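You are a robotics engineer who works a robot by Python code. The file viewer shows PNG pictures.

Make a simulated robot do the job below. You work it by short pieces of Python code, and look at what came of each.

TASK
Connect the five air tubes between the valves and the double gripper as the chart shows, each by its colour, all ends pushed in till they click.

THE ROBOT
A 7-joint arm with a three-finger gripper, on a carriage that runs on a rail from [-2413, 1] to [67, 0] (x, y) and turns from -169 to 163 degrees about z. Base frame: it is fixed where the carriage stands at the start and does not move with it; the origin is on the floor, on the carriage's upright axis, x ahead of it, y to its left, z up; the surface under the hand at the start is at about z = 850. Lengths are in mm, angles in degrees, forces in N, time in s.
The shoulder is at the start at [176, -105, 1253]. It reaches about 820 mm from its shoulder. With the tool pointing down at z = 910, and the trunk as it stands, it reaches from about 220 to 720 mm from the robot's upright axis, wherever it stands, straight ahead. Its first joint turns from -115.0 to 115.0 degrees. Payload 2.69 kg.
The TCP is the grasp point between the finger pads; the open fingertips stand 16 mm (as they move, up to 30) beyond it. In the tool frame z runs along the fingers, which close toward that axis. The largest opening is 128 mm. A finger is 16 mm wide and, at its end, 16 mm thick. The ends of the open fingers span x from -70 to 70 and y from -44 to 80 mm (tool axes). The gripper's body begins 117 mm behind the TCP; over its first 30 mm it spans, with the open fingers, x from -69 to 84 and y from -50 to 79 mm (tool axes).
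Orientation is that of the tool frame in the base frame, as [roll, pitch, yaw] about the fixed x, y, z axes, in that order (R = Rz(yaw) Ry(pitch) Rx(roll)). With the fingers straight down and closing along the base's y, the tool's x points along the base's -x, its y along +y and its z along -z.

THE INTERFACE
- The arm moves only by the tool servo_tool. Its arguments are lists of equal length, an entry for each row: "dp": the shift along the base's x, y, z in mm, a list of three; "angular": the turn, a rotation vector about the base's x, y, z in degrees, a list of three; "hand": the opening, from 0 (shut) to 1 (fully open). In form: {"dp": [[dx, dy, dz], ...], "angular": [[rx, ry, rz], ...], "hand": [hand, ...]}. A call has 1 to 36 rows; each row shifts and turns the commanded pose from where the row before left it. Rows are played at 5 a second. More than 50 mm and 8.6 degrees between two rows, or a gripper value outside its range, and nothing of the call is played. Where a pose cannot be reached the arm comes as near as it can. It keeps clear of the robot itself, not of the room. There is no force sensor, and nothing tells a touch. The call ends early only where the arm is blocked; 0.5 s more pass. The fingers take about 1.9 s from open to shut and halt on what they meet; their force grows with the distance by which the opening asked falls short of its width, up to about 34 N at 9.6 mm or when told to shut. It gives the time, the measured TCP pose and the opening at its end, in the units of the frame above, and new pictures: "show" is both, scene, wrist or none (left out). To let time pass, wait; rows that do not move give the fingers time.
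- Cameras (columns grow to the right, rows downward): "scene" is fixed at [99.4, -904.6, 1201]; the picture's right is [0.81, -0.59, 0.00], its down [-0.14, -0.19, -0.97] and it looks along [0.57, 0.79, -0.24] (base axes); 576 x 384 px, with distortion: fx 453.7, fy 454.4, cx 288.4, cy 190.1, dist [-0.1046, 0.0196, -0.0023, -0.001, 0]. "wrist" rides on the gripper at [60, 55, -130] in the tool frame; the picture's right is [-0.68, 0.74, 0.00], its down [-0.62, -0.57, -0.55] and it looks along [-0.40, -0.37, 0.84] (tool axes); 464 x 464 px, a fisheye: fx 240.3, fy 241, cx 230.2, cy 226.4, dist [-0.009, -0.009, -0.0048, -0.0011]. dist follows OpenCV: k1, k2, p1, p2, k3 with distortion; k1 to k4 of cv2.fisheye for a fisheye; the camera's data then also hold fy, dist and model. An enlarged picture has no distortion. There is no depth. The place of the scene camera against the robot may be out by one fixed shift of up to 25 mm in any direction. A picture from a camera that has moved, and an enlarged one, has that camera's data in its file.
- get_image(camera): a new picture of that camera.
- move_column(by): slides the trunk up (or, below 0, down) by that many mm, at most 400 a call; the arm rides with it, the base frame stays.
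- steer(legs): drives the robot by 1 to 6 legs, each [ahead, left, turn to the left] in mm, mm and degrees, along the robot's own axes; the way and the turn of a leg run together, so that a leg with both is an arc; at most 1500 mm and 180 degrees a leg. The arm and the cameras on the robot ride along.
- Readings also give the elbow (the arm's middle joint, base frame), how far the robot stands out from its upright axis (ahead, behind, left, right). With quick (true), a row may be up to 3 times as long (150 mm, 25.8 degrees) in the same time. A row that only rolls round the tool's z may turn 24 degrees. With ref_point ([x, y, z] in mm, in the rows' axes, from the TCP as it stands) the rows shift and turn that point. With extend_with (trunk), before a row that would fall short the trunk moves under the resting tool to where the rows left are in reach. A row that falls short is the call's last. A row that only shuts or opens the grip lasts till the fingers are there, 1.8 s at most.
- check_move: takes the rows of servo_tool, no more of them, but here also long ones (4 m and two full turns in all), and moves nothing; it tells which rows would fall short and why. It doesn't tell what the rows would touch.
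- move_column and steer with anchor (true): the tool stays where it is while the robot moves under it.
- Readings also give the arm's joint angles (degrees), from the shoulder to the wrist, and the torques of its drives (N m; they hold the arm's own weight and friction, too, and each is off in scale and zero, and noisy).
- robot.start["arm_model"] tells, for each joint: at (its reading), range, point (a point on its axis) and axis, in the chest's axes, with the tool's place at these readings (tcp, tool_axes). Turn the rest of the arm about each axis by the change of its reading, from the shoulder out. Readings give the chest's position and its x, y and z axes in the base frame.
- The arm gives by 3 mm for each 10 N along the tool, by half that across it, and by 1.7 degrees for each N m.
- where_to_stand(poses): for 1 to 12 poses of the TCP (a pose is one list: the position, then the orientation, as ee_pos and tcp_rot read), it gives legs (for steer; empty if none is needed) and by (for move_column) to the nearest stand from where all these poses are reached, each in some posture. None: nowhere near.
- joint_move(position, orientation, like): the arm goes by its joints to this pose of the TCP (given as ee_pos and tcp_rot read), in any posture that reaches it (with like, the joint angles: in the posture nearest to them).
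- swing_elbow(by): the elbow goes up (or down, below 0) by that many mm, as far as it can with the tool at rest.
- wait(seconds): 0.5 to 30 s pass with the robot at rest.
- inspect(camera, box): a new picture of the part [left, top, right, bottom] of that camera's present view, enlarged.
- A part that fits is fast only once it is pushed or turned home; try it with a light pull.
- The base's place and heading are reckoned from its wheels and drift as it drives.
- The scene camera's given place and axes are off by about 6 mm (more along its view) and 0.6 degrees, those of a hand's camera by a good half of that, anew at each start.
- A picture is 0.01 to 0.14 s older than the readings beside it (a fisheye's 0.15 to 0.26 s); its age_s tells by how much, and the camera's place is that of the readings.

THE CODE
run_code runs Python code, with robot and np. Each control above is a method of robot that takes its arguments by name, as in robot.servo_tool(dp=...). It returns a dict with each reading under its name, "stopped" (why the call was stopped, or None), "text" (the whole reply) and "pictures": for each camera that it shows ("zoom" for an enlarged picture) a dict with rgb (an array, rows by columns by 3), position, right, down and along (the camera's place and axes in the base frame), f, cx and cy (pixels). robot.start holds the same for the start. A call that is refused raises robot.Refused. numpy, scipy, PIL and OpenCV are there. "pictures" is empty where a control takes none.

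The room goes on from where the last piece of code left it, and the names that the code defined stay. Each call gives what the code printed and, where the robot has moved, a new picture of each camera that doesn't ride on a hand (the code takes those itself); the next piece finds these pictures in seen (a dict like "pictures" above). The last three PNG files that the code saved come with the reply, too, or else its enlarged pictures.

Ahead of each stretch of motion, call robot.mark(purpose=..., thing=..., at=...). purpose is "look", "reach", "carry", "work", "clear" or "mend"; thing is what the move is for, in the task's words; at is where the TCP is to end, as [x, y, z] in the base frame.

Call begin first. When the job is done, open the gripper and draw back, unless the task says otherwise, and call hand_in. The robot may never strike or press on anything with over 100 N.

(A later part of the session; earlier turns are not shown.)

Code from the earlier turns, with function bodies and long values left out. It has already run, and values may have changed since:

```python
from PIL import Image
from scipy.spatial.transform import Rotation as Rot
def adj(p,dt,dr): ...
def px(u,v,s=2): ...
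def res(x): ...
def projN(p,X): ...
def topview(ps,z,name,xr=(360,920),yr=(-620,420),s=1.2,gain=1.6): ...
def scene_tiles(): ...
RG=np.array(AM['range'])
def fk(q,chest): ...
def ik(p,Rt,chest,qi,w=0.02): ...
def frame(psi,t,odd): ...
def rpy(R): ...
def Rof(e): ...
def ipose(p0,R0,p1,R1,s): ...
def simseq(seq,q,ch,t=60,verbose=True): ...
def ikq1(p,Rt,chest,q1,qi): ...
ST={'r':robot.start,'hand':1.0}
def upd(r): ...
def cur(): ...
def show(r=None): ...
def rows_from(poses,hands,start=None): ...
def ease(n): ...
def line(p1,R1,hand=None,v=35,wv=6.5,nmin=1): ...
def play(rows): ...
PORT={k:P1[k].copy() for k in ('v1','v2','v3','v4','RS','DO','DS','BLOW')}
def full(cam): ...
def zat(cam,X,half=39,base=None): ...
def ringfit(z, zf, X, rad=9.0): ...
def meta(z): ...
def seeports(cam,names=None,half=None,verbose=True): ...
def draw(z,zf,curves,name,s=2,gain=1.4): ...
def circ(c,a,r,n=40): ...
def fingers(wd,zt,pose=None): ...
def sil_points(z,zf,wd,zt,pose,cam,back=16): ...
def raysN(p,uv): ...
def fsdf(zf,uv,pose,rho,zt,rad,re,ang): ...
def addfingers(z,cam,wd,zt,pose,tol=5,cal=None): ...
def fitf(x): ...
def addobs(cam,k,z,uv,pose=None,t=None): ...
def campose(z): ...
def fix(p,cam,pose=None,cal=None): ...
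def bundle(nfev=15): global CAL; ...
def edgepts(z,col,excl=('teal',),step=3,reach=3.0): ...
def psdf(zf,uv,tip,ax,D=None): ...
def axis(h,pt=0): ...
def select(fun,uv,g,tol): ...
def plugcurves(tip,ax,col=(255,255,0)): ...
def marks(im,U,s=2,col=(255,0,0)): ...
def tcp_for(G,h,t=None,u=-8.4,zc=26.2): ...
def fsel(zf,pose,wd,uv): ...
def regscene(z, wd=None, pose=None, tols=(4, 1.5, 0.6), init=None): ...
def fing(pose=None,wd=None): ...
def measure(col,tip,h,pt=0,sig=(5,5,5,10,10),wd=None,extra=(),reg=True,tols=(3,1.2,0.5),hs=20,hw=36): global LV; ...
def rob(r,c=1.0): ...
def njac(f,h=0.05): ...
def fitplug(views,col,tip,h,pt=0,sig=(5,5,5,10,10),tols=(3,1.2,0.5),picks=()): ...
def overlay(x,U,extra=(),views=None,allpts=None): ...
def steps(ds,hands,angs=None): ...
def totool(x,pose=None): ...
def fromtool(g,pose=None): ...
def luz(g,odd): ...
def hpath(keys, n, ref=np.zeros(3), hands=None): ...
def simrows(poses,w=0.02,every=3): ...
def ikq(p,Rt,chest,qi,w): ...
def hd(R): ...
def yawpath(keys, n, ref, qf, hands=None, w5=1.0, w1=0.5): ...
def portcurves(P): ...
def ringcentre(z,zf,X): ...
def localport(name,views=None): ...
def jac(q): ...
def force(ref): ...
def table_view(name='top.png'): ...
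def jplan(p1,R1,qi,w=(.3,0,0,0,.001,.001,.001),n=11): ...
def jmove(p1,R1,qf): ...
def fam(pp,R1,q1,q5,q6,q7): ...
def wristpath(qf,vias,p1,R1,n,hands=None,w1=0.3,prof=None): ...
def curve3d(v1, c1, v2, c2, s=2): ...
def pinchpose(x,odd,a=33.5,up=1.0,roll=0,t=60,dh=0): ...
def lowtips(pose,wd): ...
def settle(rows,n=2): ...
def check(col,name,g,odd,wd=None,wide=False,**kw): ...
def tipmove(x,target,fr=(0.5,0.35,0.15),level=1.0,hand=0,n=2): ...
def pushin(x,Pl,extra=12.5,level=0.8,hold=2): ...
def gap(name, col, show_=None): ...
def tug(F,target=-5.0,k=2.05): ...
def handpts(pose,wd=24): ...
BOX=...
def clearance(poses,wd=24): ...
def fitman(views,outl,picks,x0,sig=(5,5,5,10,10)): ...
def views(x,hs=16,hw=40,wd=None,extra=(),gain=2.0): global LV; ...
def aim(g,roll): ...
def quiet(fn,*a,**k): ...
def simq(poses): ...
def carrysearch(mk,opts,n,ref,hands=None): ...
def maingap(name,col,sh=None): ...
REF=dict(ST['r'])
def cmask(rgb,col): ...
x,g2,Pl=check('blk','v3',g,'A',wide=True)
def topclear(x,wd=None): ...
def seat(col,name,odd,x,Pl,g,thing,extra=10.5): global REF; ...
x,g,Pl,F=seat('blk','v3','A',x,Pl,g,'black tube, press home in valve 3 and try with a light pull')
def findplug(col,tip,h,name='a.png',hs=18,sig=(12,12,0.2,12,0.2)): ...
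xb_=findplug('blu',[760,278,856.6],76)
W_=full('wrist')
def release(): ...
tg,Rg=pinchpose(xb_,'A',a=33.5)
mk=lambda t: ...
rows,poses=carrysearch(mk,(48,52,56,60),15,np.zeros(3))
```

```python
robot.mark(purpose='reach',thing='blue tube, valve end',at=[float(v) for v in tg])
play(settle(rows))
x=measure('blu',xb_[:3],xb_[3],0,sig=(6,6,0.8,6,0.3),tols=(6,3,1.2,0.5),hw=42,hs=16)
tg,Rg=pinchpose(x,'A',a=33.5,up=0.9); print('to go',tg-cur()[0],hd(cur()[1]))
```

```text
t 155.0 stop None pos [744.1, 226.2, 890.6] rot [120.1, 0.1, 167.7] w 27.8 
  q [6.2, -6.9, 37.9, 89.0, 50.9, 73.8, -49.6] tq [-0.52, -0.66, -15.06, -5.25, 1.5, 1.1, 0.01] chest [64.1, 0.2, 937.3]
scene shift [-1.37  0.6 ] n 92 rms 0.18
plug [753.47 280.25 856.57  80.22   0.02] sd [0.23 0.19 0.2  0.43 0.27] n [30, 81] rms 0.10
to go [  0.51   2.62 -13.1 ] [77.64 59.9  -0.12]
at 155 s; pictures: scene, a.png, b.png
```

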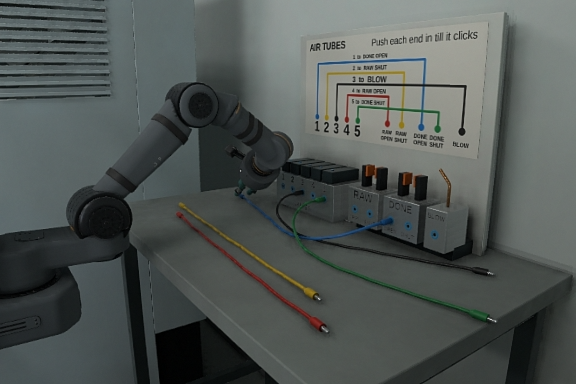

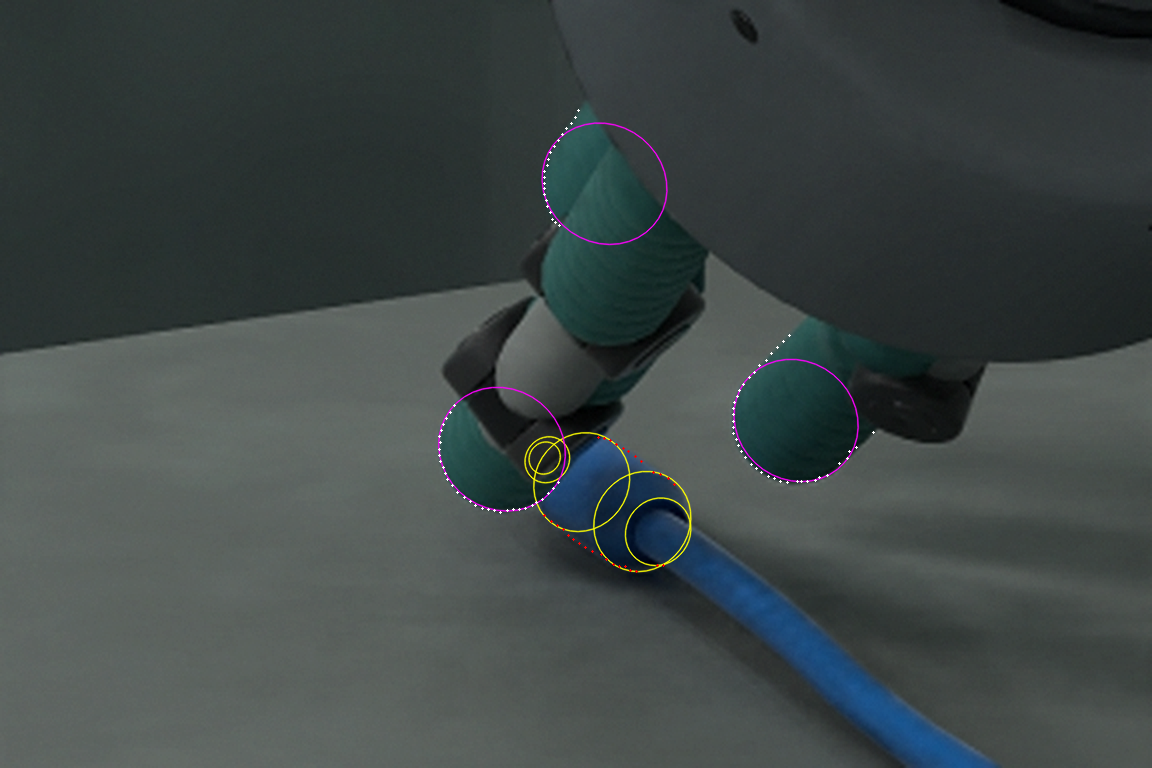

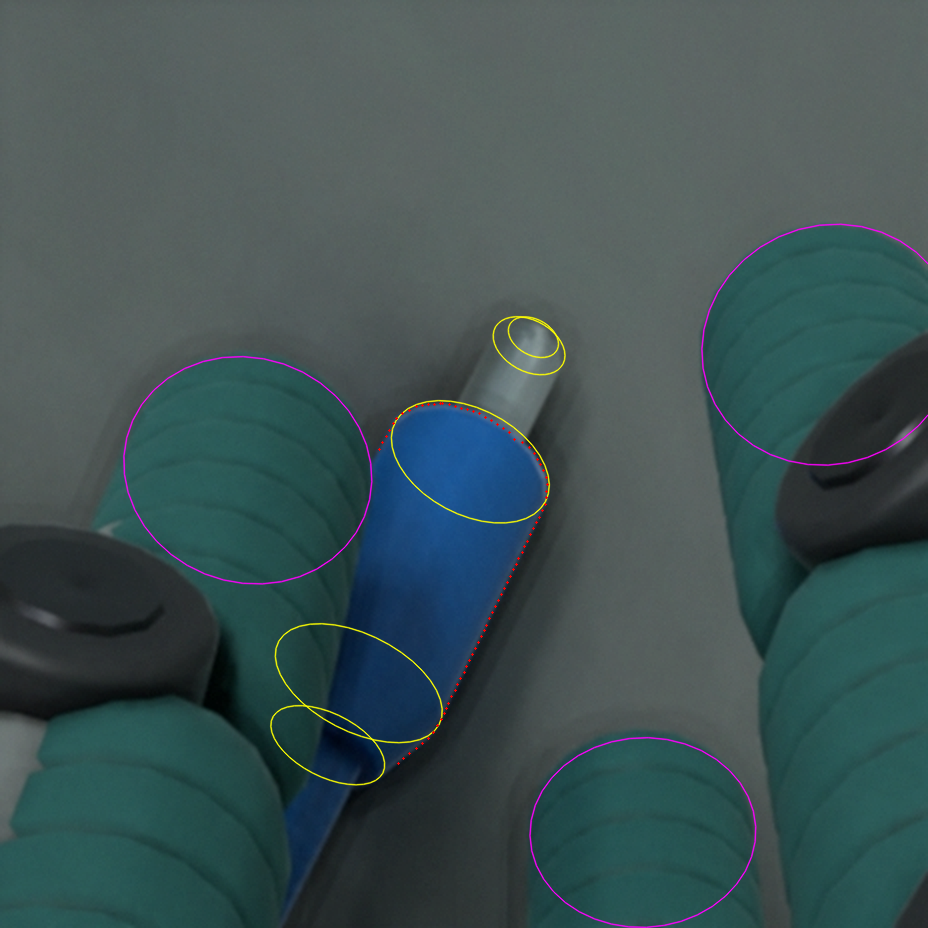

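```python
print(cur()); print(x,tg)
full('wrist')
```

```text
(array([744.1, 226.2, 890.6]), array([[-0.98,  0.11,  0.19],
       [ 0.21,  0.49,  0.85],
       [-0.  ,  0.87, -0.5 ]]))
[753.47 280.25 856.57  80.22   0.02] [744.61 228.82 877.5 ]
at 155 s; pictures: none, as the robot has not moved
```

```python
d=tg-cur()[0]; print(d, hd(cur()[1]), hd(Rg))
w=np.degrees(Rot.from_matrix(Rg@cur()[1].T).as_rotvec()); print(w)
robot.mark(purpose='reach',thing='blue tube, valve end',at=[float(v) for v in tg])
REF=dict(ST['r'])
r=play(settle(steps([[.6*d[0],.6*d[1],d[2]*.43],[.4*d[0],.4*d[1],d[2]*.43],[0,0,d[2]*.14-0.7],[0,0,0],[0,0,0]],[0.22,0.22,22/128,22/128,0],[w*.6,w*.4,[0,0,0],[0,0,0],[0,0,0]]),2))
force(REF)
x=measure('blu',x[:3],x[3],0,wd=ST['r']['gripper_width']-0.7); g=totool(x); luz(g,'A')
```

```text
[  0.51   2.62 -13.1 ] [77.64 59.9  -0.12] [80.22 60.   -0.  ]
[0.12 0.08 2.52]
t 161.5 stop None pos [743.9, 227.4, 877.4] rot [119.6, 0.1, 169.8] w 15.2 
  q [6.6, -7.3, 41.2, 86.6, 50.0, 75.8, -51.9] tq [-0.96, -1.0, -13.63, -4.71, 0.92, 0.63, 0.03] chest [63.8, 0.1, 937.3]
push force (N) [ 0.1  0.7 -2.9]
scene shift [-1.34 -0.12] n 51 rms 0.29
plug [753.04 278.52 858.58  78.81   2.91] sd [0.45 0.61 1.19 0.52 1.65] n [6, 85] rms 0.12
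in hand (l,u,z): tip [ 0.09  9.29 54.45] yaw -1.0 angle to fingers 32.5 at a=33.5 [ 0.67 -8.71 26.2 ]
at 162 s; pictures: scene, a.png, b.png
```

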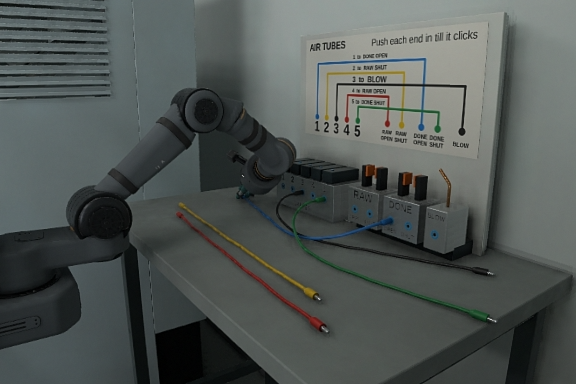

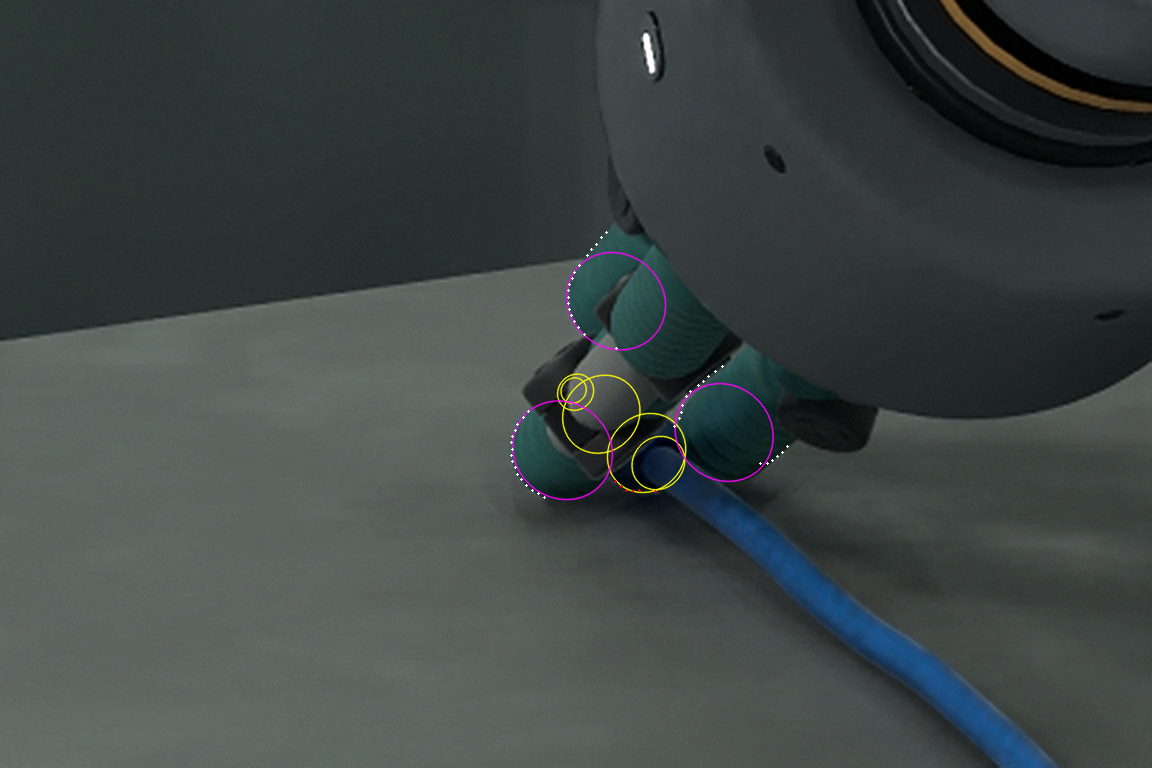

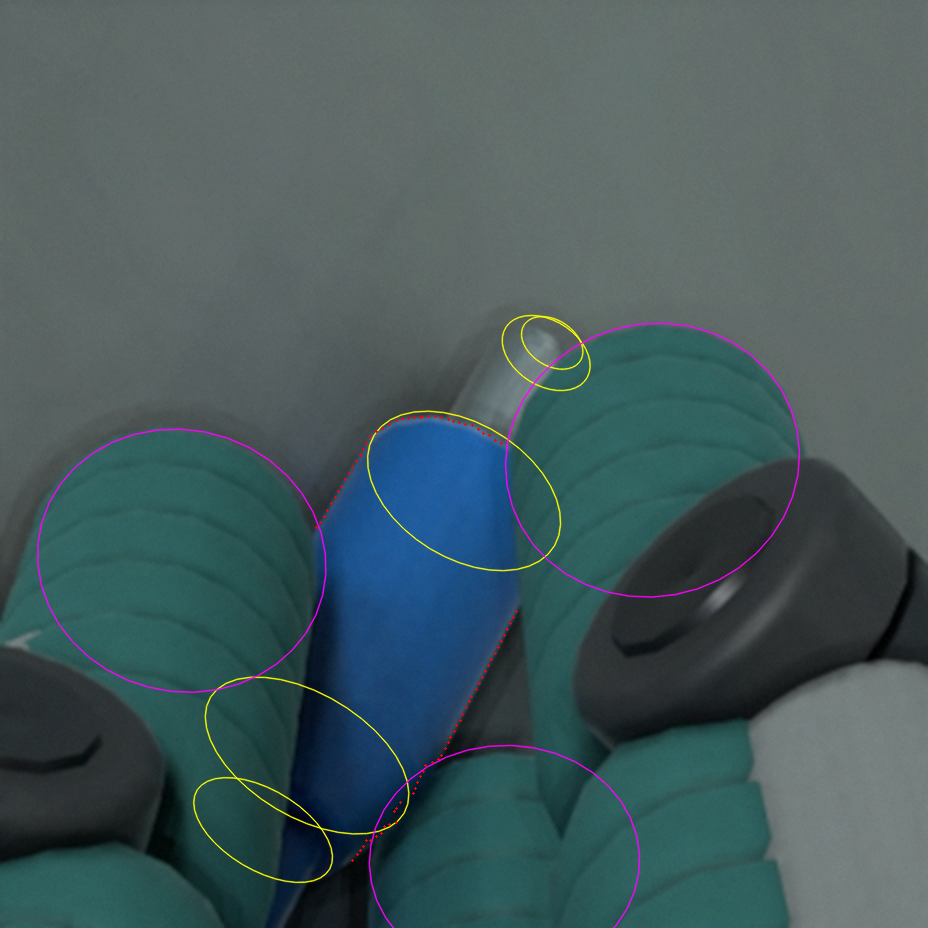

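```python
g=(np.array([0.1,8.0,55.0]),np.array([-0.01,.51,.86])); g=(g[0],g[1]/np.linalg.norm(g[1]))
h1,t1=aim(g,0); print(h1,t1); P=PORT['v1']; print(P, BOX)
def mk(o):
    tm,xm=o
    return [([748,272,882],76,58,0),([xm,205,905],52,tm,0),([765,135,908],16,(tm+t1)/2+1,0),(P-[12,0,0],h1,t1,0)]
rows,poses=carrysearch(mk,[(60,740),(55,740),(52,740),(48,740),(45,740)],17,g[0],[0]*17)
simrows(poses,every=2)
```

```text
0.5730246520982619 59.33107335028513
[808.14 118.36 904.7 ] {'valve': ([806.5, -95, 850], [905, 152, 945]), 'sol': ([809, -80, 945], [900, 138, 978]), 'grip': ([806.5, -420, 850], [905, -140, 956]), 'jaws': ([818, -345, 950], [860, -150, 1015]), 'noz': ([815, -410, 950], [845, -365, 1030]), 'panel': ([885, -460, 850], [930, 230, 1330])}
(60, 740) [-56.  58.  14. 121. 164.  17. -84.] err 0.0 margin 0 step 12 every row is in reach
(55, 740) [-56.  58.  14. 121. 164.  17. -84.] err 0.0 margin 0 step 11 every row is in reach
(52, 740) [-59.  62.  15. 119. 161.  16. -81.] err 0.0 margin 3 step 12 every row is in reach
(48, 740) [-63.  68.  17. 116. 156.  15. -77.] err 0.0 margin 8 step 15 every row is in reach
(45, 740) [-67.  72.  18. 114. 152.  14. -73.] err 0.0 margin 12 step 18 every row is in reach
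best (55, 740) {'valve': 27.1, 'sol': 17.2, 'grip': 170.8, 'jaws': 183.7, 'noz': 387.9, 'panel': 91.3, 'table': 14.7} max 6.3
1 [  6.  -7.  34.  91.  49.  72. -45.] 0.0
3 [  4.  -5.  25. 101.  54.  65. -42.] 0.0
5 [  3.  -1.  15. 114.  60.  55. -38.] 0.0
7 [ -1.   4.   7. 125.  72.  45. -36.] 0.0
9 [ -7.  11.   1. 133.  88.  35. -40.] 0.0
11 [-19.  22.  -0. 137. 110.  27. -50.] 0.0
13 [-34.  38.   3. 134. 132.  22. -63.] 0.0
15 [-49.  53.  10. 126. 154.  18. -77.] 0.0
16 [-56.  58.  14. 121. 164.  17. -84.] 0.0
at 169 s; pictures: scene
```

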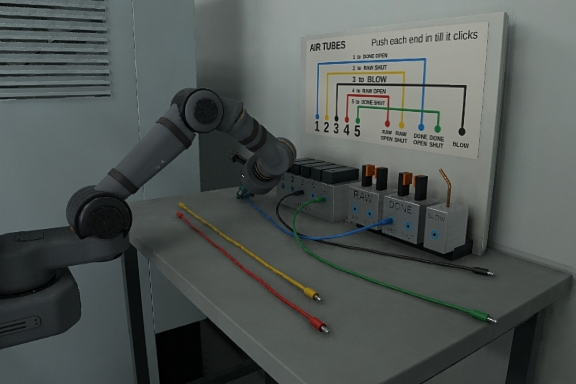

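```python
print(RG)
print(robot.check_move(**rows))
pp,R1=poses[-1]; print(pp)
for q1 in (-80,-60,-40,-20,0,20,40,60):
    for q5,q6,q7 in ((90,20,-40),(-20,-20,80)):
        q,e=fam(pp+[14,0,0],R1,q1,q5,q6,q7); print(np.round(q),round(e,1), np.round(fk(q,np.array(ST['r']['chest position']))[2]) if False else '')
print({k:v for k,v in ST['r'].items() if k not in('pictures','text')})
```

```text
[[-112.  112.]
 [-135.  135.]
 [ -18.  155.]
 [   2.  147.]
 [-164.  164.]
 [-164.  164.]
 [-172.  172.]]
{'stopped': None, 'text': 'every row is in reach', 'every row is in reach': '', 'pictures': {}}
[744.76 117.74 925.87]
[-80.  86.  27. 100. 131.   9. -49.] 0.0 
[-80.  86.  27. 100. -45.  -9. 136.] 0.0 
[-60.  64.  18. 115. 159.  14. -78.] 0.0 
[-60.  64.  18. 115. -14. -14. 109.] 0.0 
[ -40.   37.   11.  126.  183.   18. -101.] 0.0 
[-40.  37.  11. 126.  12. -18.  88.] 0.0 
[-20.   6.   7. 130.  42. -23.  69.] 0.0 
[-20.   6.   7. 130.  42. -23.  69.] 0.0 
[  0. -26.   9. 128.  66. -30.  55.] 0.0 
[  0. -26.   9. 128.  66. -30.  55.] 0.0 
[ 20. -54.  15. 119.  83. -35.  45.] 0.0 
[ 20. -54.  15. 119.  83. -35.  45.] 0.0 
[ 40. -78.  23. 106.  96. -37.  35.] 0.0 
[ 40. -78.  23. 106.  96. -37.  35.] 0.0 
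[ 60. -99.  33.  88. 109. -38.  20.] 0.0 
[ 60. -99.  33.  88. 109. -38.  20.] 0.0 
{'stopped': None, 'time_s': 161.5, 'ee_pos': [743.9, 227.4, 877.4], 'tcp_rot': [119.6, 0.1, 169.8], 'gripper_width': 15.2, 'joint angles': [6.6, -7.3, 41.2, 86.6, 50.0, 75.8, -51.9], 'joint torques': [-0.96, -1.0, -13.63, -4.71, 0.92, 0.63, 0.03], 'elbow': [495.3, -12.8, 1131.7], "joints allow a turn about the tool's z of": [220.0, -150.0], 'trunk travel left (down, up)': [-555.0, 435.0], 'robot x, y, heading': [63.9, -2.9, 0.2], 'stands out': [731.0, 2687.0, 264.0, 219.0], 'chest position': [63.8, 0.1, 937.3], 'chest axes': [[1.0, 0.0017, 0.0004], [-0.0017, 1.0, 0.0002], [-0.0004, -0.0002, 1.0]]}
at 171 s; pictures: scene
```

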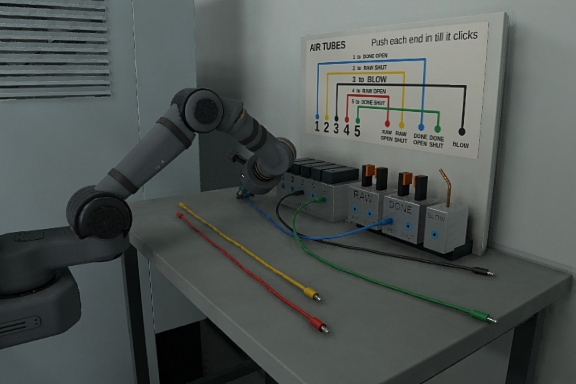

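```python
def mk(o):
    tm,hm,ym=o
    return [([748,272,882],76,57,0),([740,235,905],60,tm+4,0),([748,ym,910],hm,tm,0),([772,128,908],10,(tm+t1)/2+2,0),(P-[12,0,0],h1,t1,0)]
for o in [(42,35,180),(38,35,180),(34,35,180),(30,35,180),(26,35,180),(34,25,200),(30,25,200)]:
    rows,poses=quiet(hpath,mk(o),18,g[0],[0]*18); Q,em,marg,step=simq(poses); print(o,np.round(Q[-1]),round(em,1),round(marg),round(step),'q6',np.round(Q[::2,5]),'q5',np.round(Q[::2,4]))
```

```text
(42, 35, 180) [-10. -12.   5. 133.  56. -28.  61.] 0.0 14 12 q6 [ 76.  72.  65.  57.  48.  40.  27.   6. -14. -28.] q5 [50. 48. 44. 38. 35. 30. 34. 53. 55. 56.]
(38, 35, 180) [-18.   3.   5. 134.  45. -25.  68.] 0.0 13 11 q6 [ 76.  72.  65.  60.  53.  46.  33.  12.  -9. -25.] q5 [50. 48. 41. 29. 24. 18. 22. 35. 43. 45.]
(34, 35, 180) [-25.  13.   5. 133.  35. -23.  74.] 0.0 14 13 q6 [ 76.  72.  66.  65.  59.  54.  39.  17.  -5. -23.] q5 [50. 48. 38. 21. 15.  9. 12. 23. 32. 35.]
(30, 35, 180) [-30.  21.   6. 132.  28. -22.  78.] 0.0 15 14 q6 [ 76.  71.  66.  69.  66.  61.  46.  21.  -2. -22.] q5 [50. 48. 36. 14.  7.  1.  5. 15. 23. 28.]
(26, 35, 180) [-33.  27.   7. 131.  22. -21.  82.] 0.0 16 14 q6 [ 76.  71.  67.  75.  74.  70.  52.  25.   1. -21.] q5 [50. 48. 33.  8. -0. -6. -1.  8. 16. 22.]
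(34, 25, 200) [-27.  16.   6. 133.  32. -22.  75.] 0.0 14 14 q6 [ 76.  71.  66.  65.  56.  49.  41.  18.  -4. -22.] q5 [50. 48. 37. 21. 15.  4.  2. 17. 26. 32.]
(30, 25, 200) [-31.  23.   6. 132.  26. -21.  79.] 0.0 15 14 q6 [ 76.  71.  66.  70.  63.  58.  48.  22.  -1. -21.] q5 [50. 48. 34. 13.  7. -3. -4. 10. 19. 26.]
at 171 s; pictures: none, as the robot has not moved
```

```python
rows,poses=carrysearch(mk,[(41,35,180),(40,35,180),(38,35,180)],17,g[0],[0]*17)
Q,em,marg,step=simq(poses); cl=clearance(poses,16)
if Q[-1][5]<0 and min(cl.values())>8 and np.linalg.norm(rows['angular'],axis=1).max()<8.6:
    robot.mark(purpose='carry',thing='blue tube, valve end to valve 1',at=[float(v) for v in poses[-1][0]])
    r=play(settle(rows,2))
    x,g,Pl=check('blu','v1',g,'A',wide=True)
```

```text
(41, 35, 180) [-12.  -7.   5. 133.  53. -27.  63.] err 0.0 margin 14 step 12 every row is in reach
(40, 35, 180) [-15.  -4.   5. 134.  50. -26.  65.] err 0.0 margin 13 step 12 every row is in reach
(38, 35, 180) [-19.   3.   5. 134.  44. -25.  68.] err 0.0 margin 13 step 12 every row is in reach
best (38, 35, 180) {'valve': 27.1, 'sol': 18.3, 'grip': 171.4, 'jaws': 184.0, 'noz': 388.2, 'panel': 91.7, 'table': 15.5} max 7.1
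t 179.6 stop None pos [744.8, 119.2, 924.0] rot [121.1, 0.0, 90.7] w 15.2 
  q [-17.1, 0.7, 5.0, 133.6, 46.3, -24.5, 66.5] tq [-0.7, -0.42, -8.91, -6.52, -0.3, -1.39, 0.0] chest [64.1, 0.4, 937.3]
scene shift [-1.27 -0.25] n 118 rms 0.32
plug [797.77 119.11 900.86  -0.59  -1.73] sd [0.11 0.22 0.26 0.5  0.63] n [36, 76] rms 0.16
in hand (l,u,z): tip [-0.74  7.54 57.31] yaw -1.3 angle to fingers 29.4 at a=33.5 [ 0.02 -8.88 28.12]
  ring [ 0.    1.9  -0.65] 90 8.75
  ring [ 0.    0.84 -1.26] 75 8.81
port v1 [807.5  119.45 904.18] miss [0.12, 0.12]
tip-port [-9.72 -0.34 -3.33] heading, pitch [-0.59 -1.73]
at 180 s; pictures: scene, a.png, b.png
```

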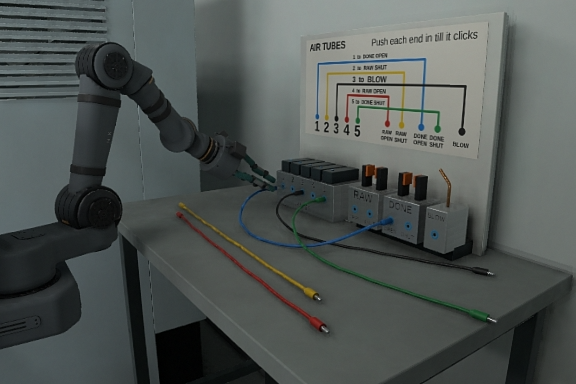

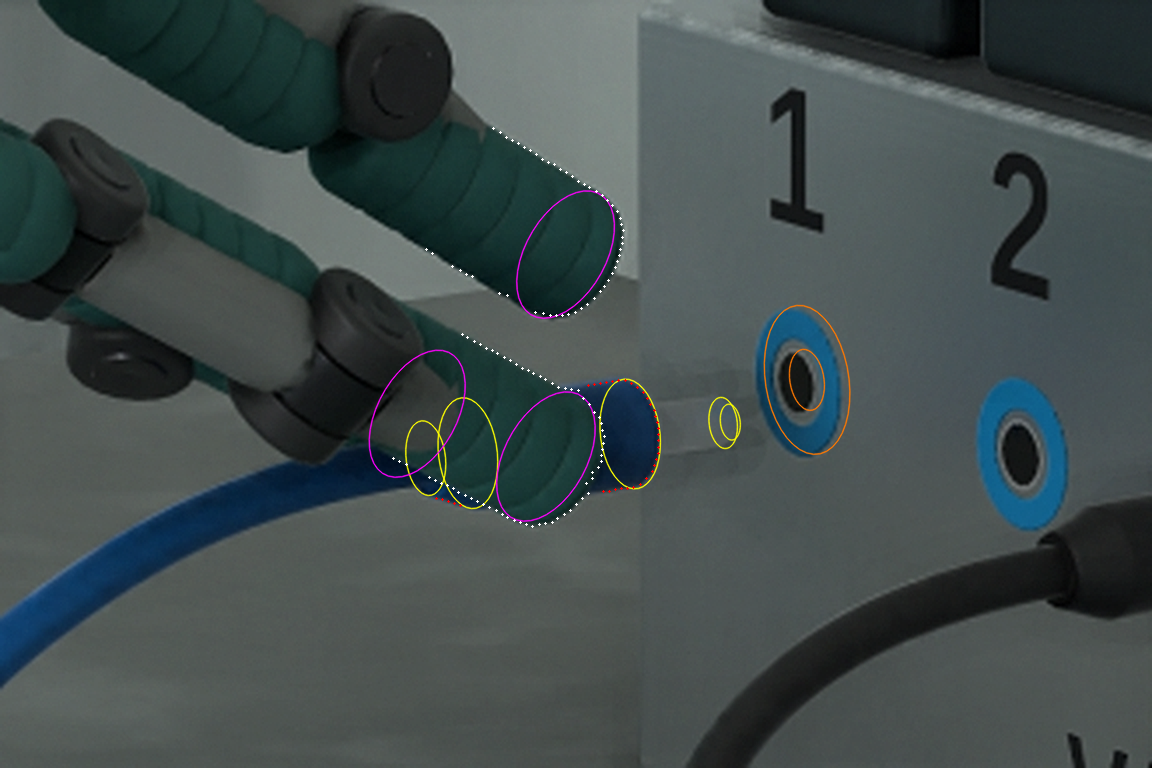

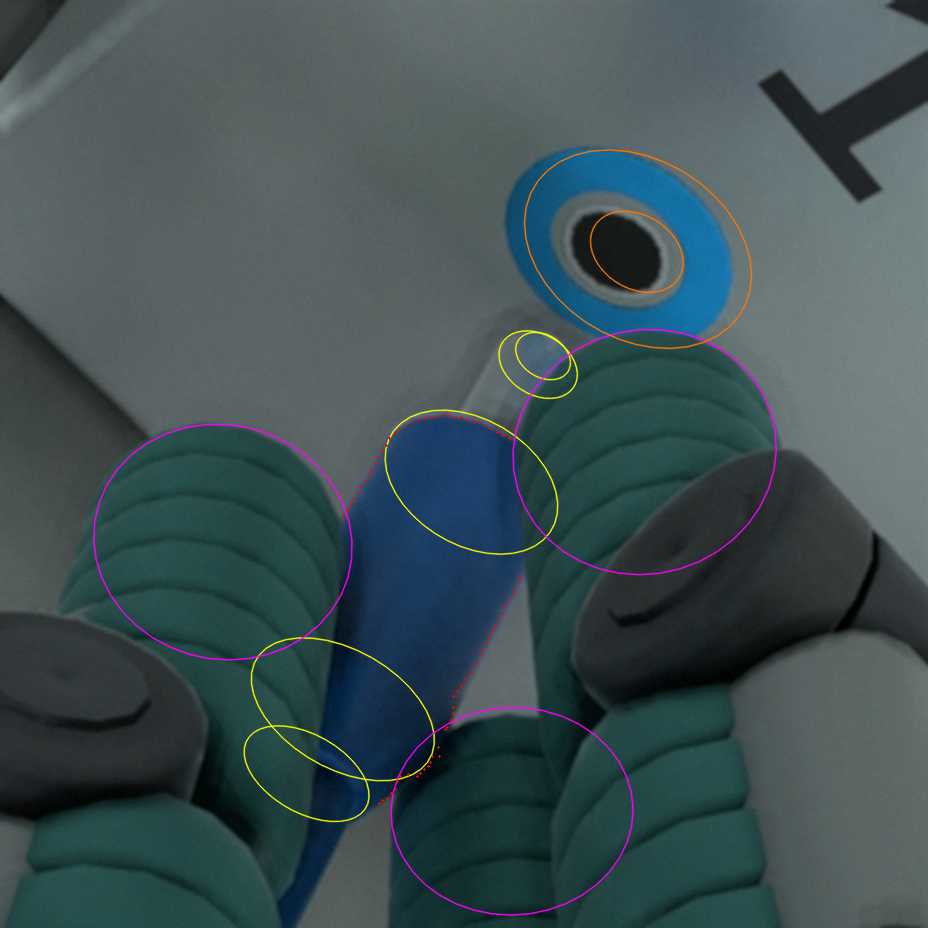

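```python
x,g,Pl,F=seat('blu','v1','A',x,Pl,g,'blue tube into valve 1')
```

```text
t 182.7 stop None pos [750.0, 118.3, 925.5] rot [119.4, 0.0, 91.2] w 15.2 
  q [-15.2, -2.0, 6.2, 133.7, 43.6, -27.7, 71.0] tq [-0.92, -0.58, -9.24, -6.22, -0.23, -1.55, 0.03] chest [64.1, 0.3, 937.3]
scene shift [-1.72 -0.76] n 113 rms 0.27
plug [803.63 118.45 904.02  -0.83   0.22] sd [0.11 0.23 0.29 0.53 0.8 ] n [35, 81] rms 0.18
in hand (l,u,z): tip [-0.97  7.61 57.26] yaw -2.0 angle to fingers 29.6 at a=33.5 [ 0.21 -8.94 28.15]
  ring [ 0.    3.03 -1.49] 79 8.77
  ring [ 0.   -0.36 -2.47] 51 8.85
port v1 [806.3  118.71 903.94] miss [0.02, 0.02]
tip-port [-2.67 -0.26  0.08] heading, pitch [-0.83  0.22]
top finger clear 4.24
t 184.8 stop None pos [767.4, 119.8, 926.7] rot [120.5, -0.1, 91.7] w 15.2 
  q [-14.7, -0.9, 9.3, 128.2, 43.1, -23.1, 67.6] tq [0.98, 0.3, -9.71, -13.28, -1.06, -4.14, 0.02] chest [62.4, -0.9, 937.7]
push force (N) [24.4  2.  -1.4]
gap pressed [(-1.38, 0.63), (-0.07, 1.11), (0.83, 0.42), (2.03, 0.39)]
t 185.8 stop None pos [766.9, 119.7, 926.3] rot [119.4, -0.1, 91.8] w 15.2 
  q [-13.8, -2.7, 8.6, 130.3, 41.8, -26.1, 71.0] tq [-0.59, -0.83, -10.27, -5.65, -0.12, -1.4, 0.1] chest [65.8, 0.3, 937.7]
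push force (N) [-4.9 -0.9  2. ]
gap pulled [(-1.38, 0.59), (-0.02, 1.22), (0.88, 0.44), (1.78, 0.37)]
at 186 s; pictures: scene, a.png, b.png, c.png
```

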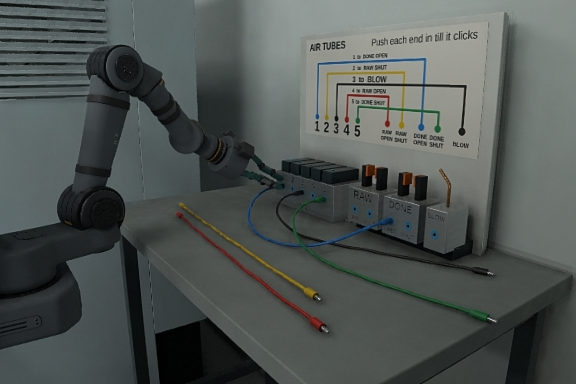

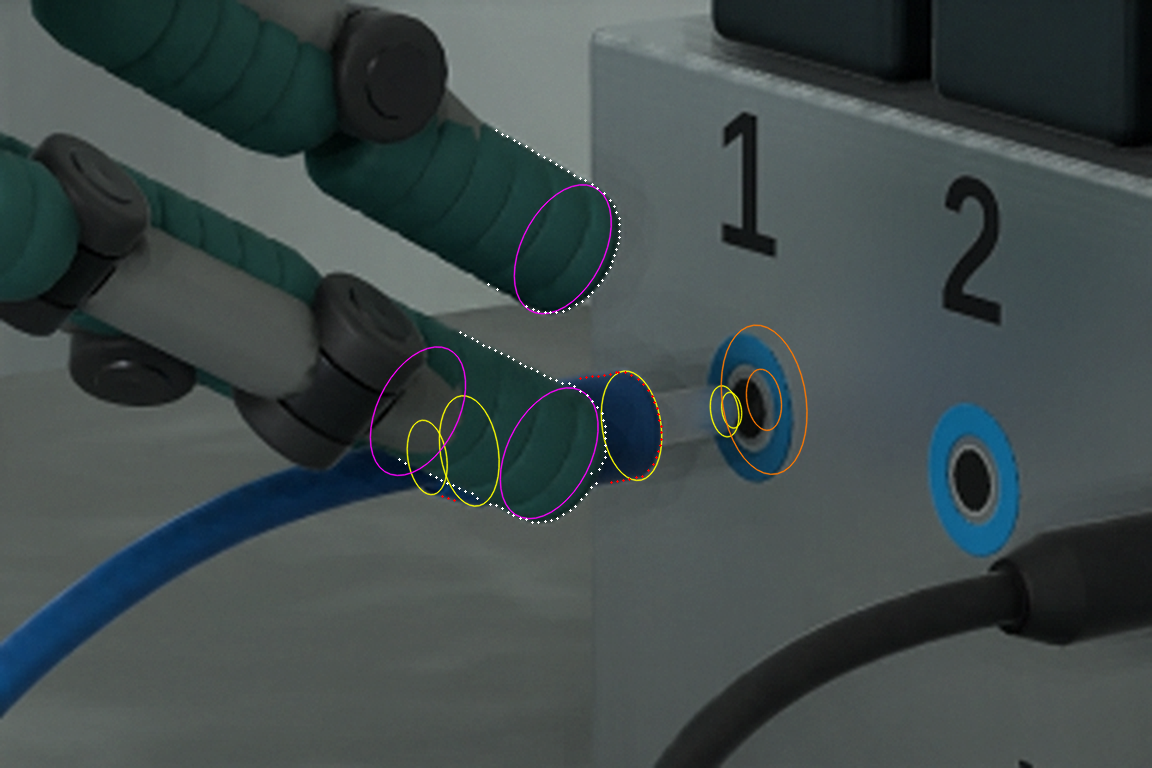

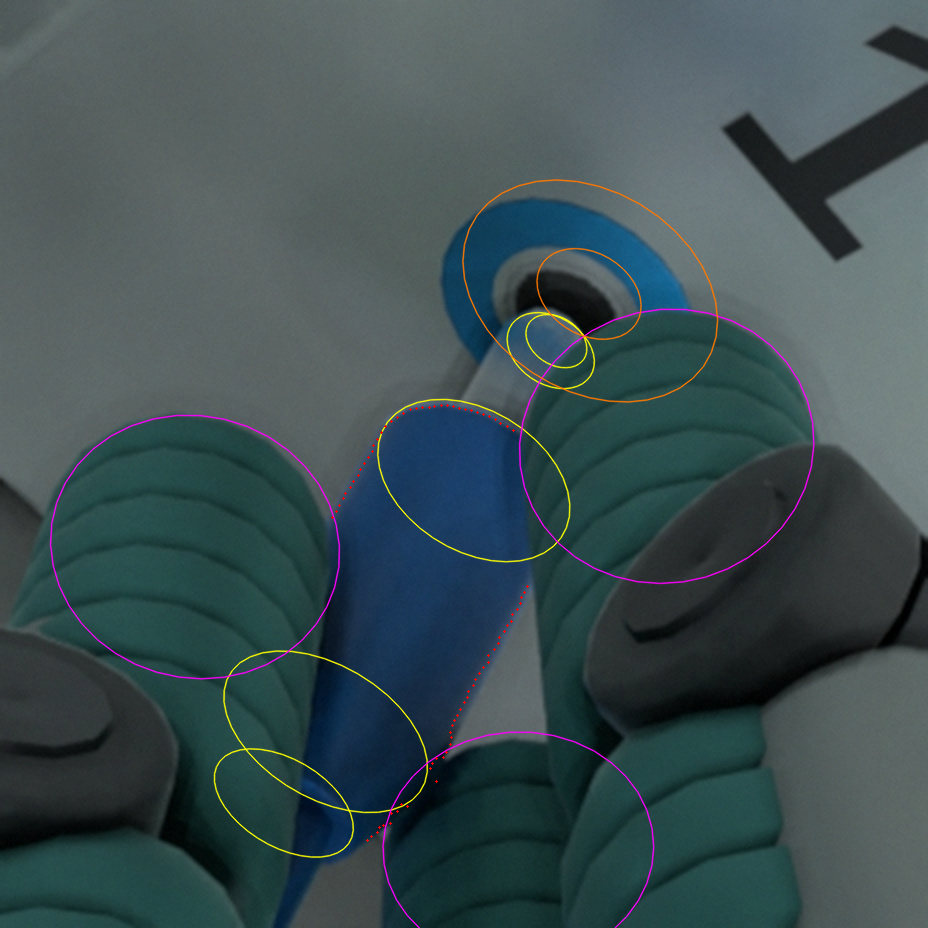

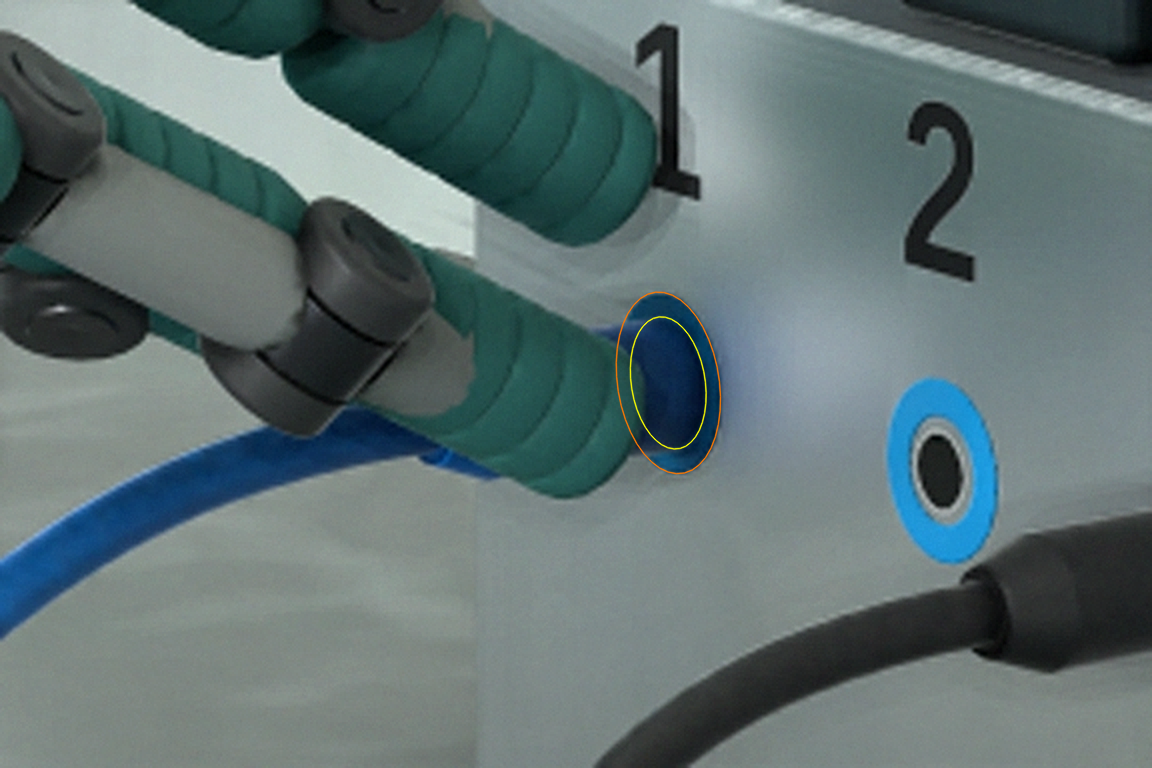

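```python
xy=findplug('yel',[558,271,856.6],86,'a.png'); xr=findplug('red',[520,191,856.6],85,'b.png'); table_view()
```

```text
plug [561.26 276.01 856.58  85.27  -0.06] sd [0.43 0.85 0.2  0.66 0.19] n [52] rms 0.16
plug [521.23 193.93 856.58  84.92  -0.07] sd [0.38 0.79 0.2  0.59 0.19] n [51] rms 0.17
at 190 s; pictures: a.png, b.png, top.png
```

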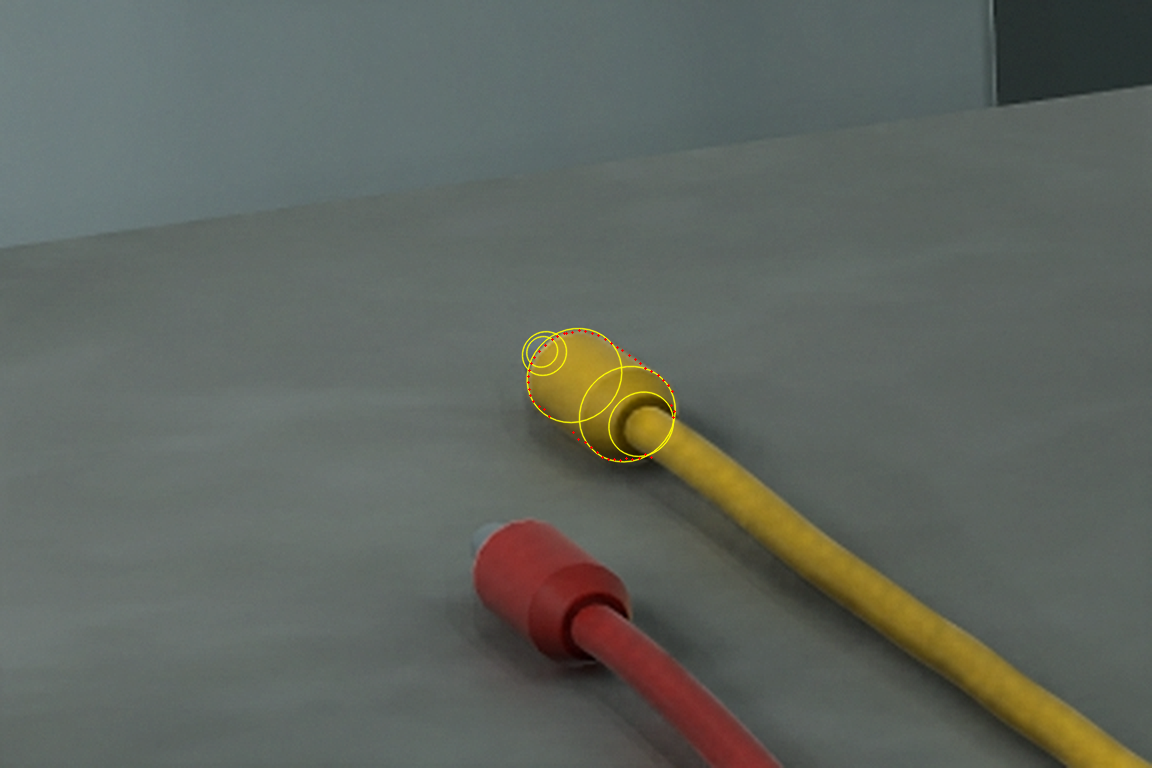

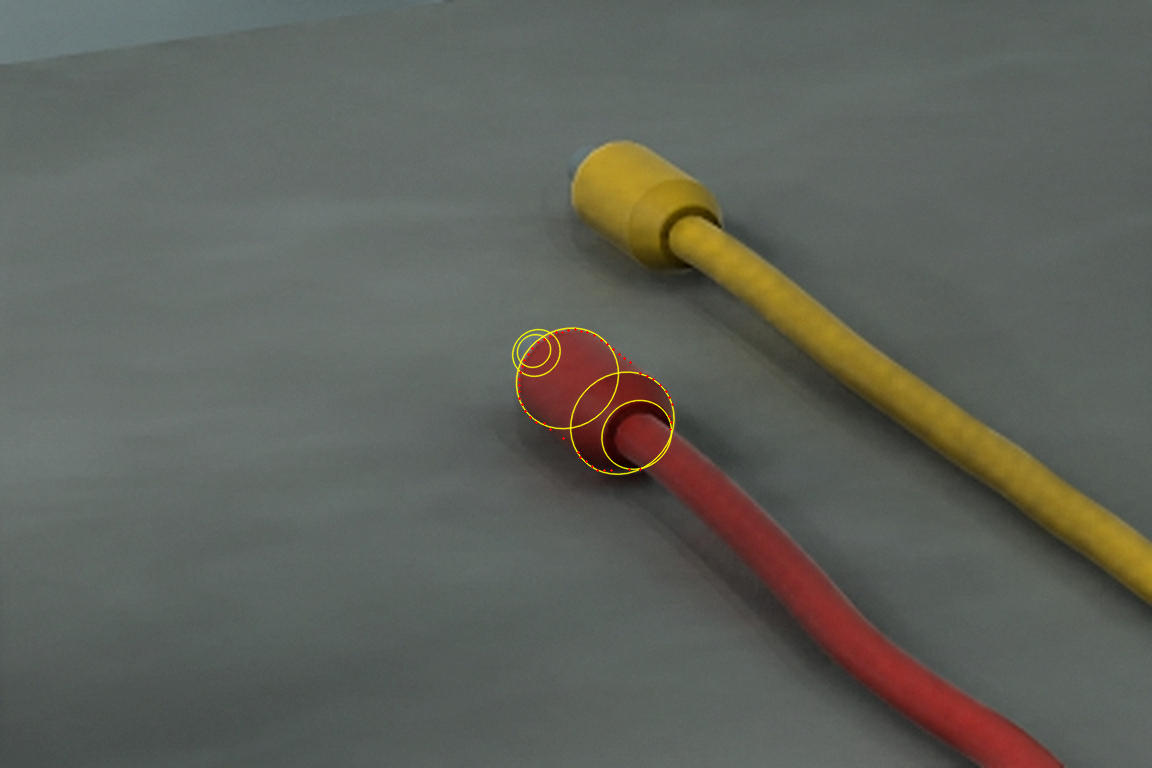

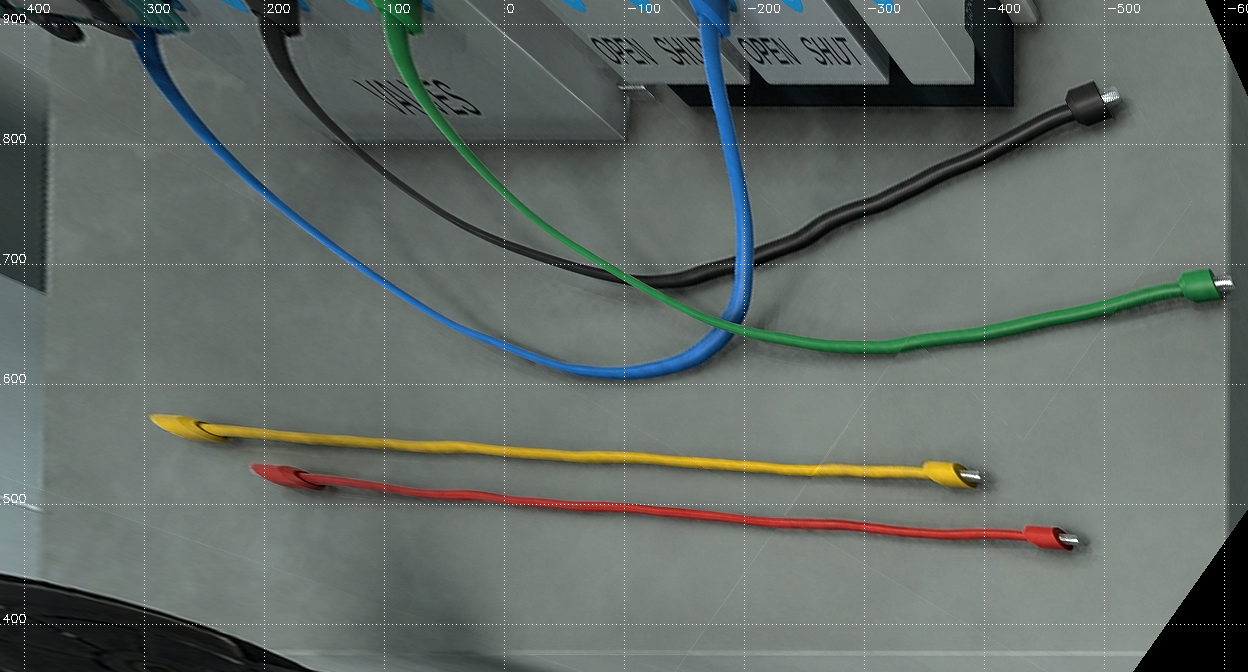

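```python
robot.mark(purpose='clear',thing='blue tube at valve 1',at=[float(v) for v in cur()[0]+[-12,0,23]])
release()
tg,Rg=pinchpose(xy,'A',a=33.5,up=0.9); print(tg,hd(Rg))
hv=tg+[0,-1,13]
def mk(o):
    tm,hm=o
    return [([700,140,968],hm*.5,(tm+60)/2,0),([630,185,955],hm,tm,0),([565,215,915],78,55,0),(hv,xy[3],60,0)]
for o in [(60,45),(52,45),(46,45),(40,45),(34,45),(28,45)]:
    rows,poses=quiet(hpath,mk(o),15,np.zeros(3),[0.22]*15); Q,em,marg,step=simq(poses); print(o,np.round(Q[-1]),round(em,1),round(marg),round(step),'q6',np.round(Q[::2,5]),'q5',np.round(Q[::2,4]),'q4',np.round(Q[:,3].max()), robot.check_move(**rows)['text'][:80])
```

```text
t 191.6 stop None pos [753.4, 118.5, 950.1] rot [119.3, -0.1, 91.8] w 28.6 
  q [-17.4, 2.1, 3.2, 130.8, 46.0, -21.0, 62.9] tq [-1.18, -0.66, -8.58, -6.62, -0.2, -1.37, 0.03] chest [64.4, 0.8, 938.8]
[556.96 223.99 877.51] [85.27 60.   -0.  ]
(60, 45) [ 46. -64.  23. 118. -78. -63. 153.] 0.1 6 24 q6 [-21. -15. -11. -11. -21. -36. -49. -58.] q5 [ 46.  34.  20. -11. -51. -75. -85. -82.] q4 134.0 every row is in reach
(52, 45) [ 66. -85.  31. 103.  65.  62. -51.] 0.0 14 18 q6 [-21. -11.  -2.   6.  16.  32.  47.  58.] q5 [46. 37. 29. 34. 54. 64. 63. 64.] q4 132.0 every row is in reach
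(46, 45) [ 38. -53.  20. 123.  68.  64. -64.] 0.0 11 18 q6 [-21.  -8.   6.  19.  28.  37.  50.  60.] q5 [46. 38. 33. 32. 36. 55. 64. 67.] q4 131.0 every row is in reach
(40, 45) [ 25. -35.  16. 130.  65.  68. -69.] 0.0 11 19 q6 [-21.  -5.  14.  31.  41.  44.  54.  64.] q5 [46. 39. 31. 24. 23. 43. 60. 64.] q4 131.0 every row is in reach
(34, 45) [ 16. -21.  15. 132.  61.  70. -71.] 0.0 12 21 q6 [-21.  -2.  21.  42.  52.  50.  57.  67.] q5 [46. 39. 27. 15. 12. 33. 55. 60.] q4 133.0 every row is in reach
(28, 45) [ 10. -12.  14. 134.  58.  73. -73.] 0.0 12 22 q6 [-21.   2.  27.  51.  62.  56.  60.  70.] q5 [46. 37. 21.  8.  3. 25. 51. 57.] q4 134.0 every row is in reach
at 192 s; pictures: scene
```

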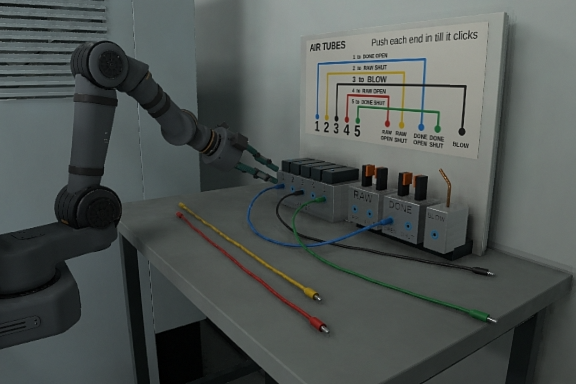

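```python
rows,poses=quiet(hpath,mk((41,45)),16,np.zeros(3),[0.22]*16); print(np.linalg.norm(rows['angular'],axis=1).max(), clearance(poses,28))
robot.mark(purpose='reach',thing='yellow tube, valve end',at=[float(v) for v in tg])
r=play(settle(rows,2))
x=measure('yel',xy[:3],xy[3],0,sig=(5,5,0.3,8,0.3)); tg,Rg=pinchpose(x,'A',a=33.5,up=0.9); print('to go',tg-cur()[0],hd(cur()[1]))
```

```text
7.5443270214501235 {'valve': 30.5, 'sol': 25.7, 'grip': 234.0, 'jaws': 247.2, 'noz': 432.1, 'panel': 101.7, 'table': 12.0}
t 195.5 stop None pos [555.8, 223.0, 889.5] rot [120.0, 0.1, 175.5] w 28.6 
  q [28.1, -39.3, 17.2, 128.2, 65.6, 66.6, -67.5] tq [-0.92, -0.55, -9.69, -4.69, 0.92, 1.45, 0.11] chest [64.3, 0.9, 938.8]
scene shift [-1.28 -0.6 ] n 78 rms 0.19
plug [559.89 274.88 856.07  86.65   0.25] sd [0.19 0.2  0.2  0.4  0.27] n [22, 102] rms 0.14
to go [  1.04  -0.23 -12.5 ] [85.44 60.   -0.12]
at 196 s; pictures: scene, a.png, b.png
```

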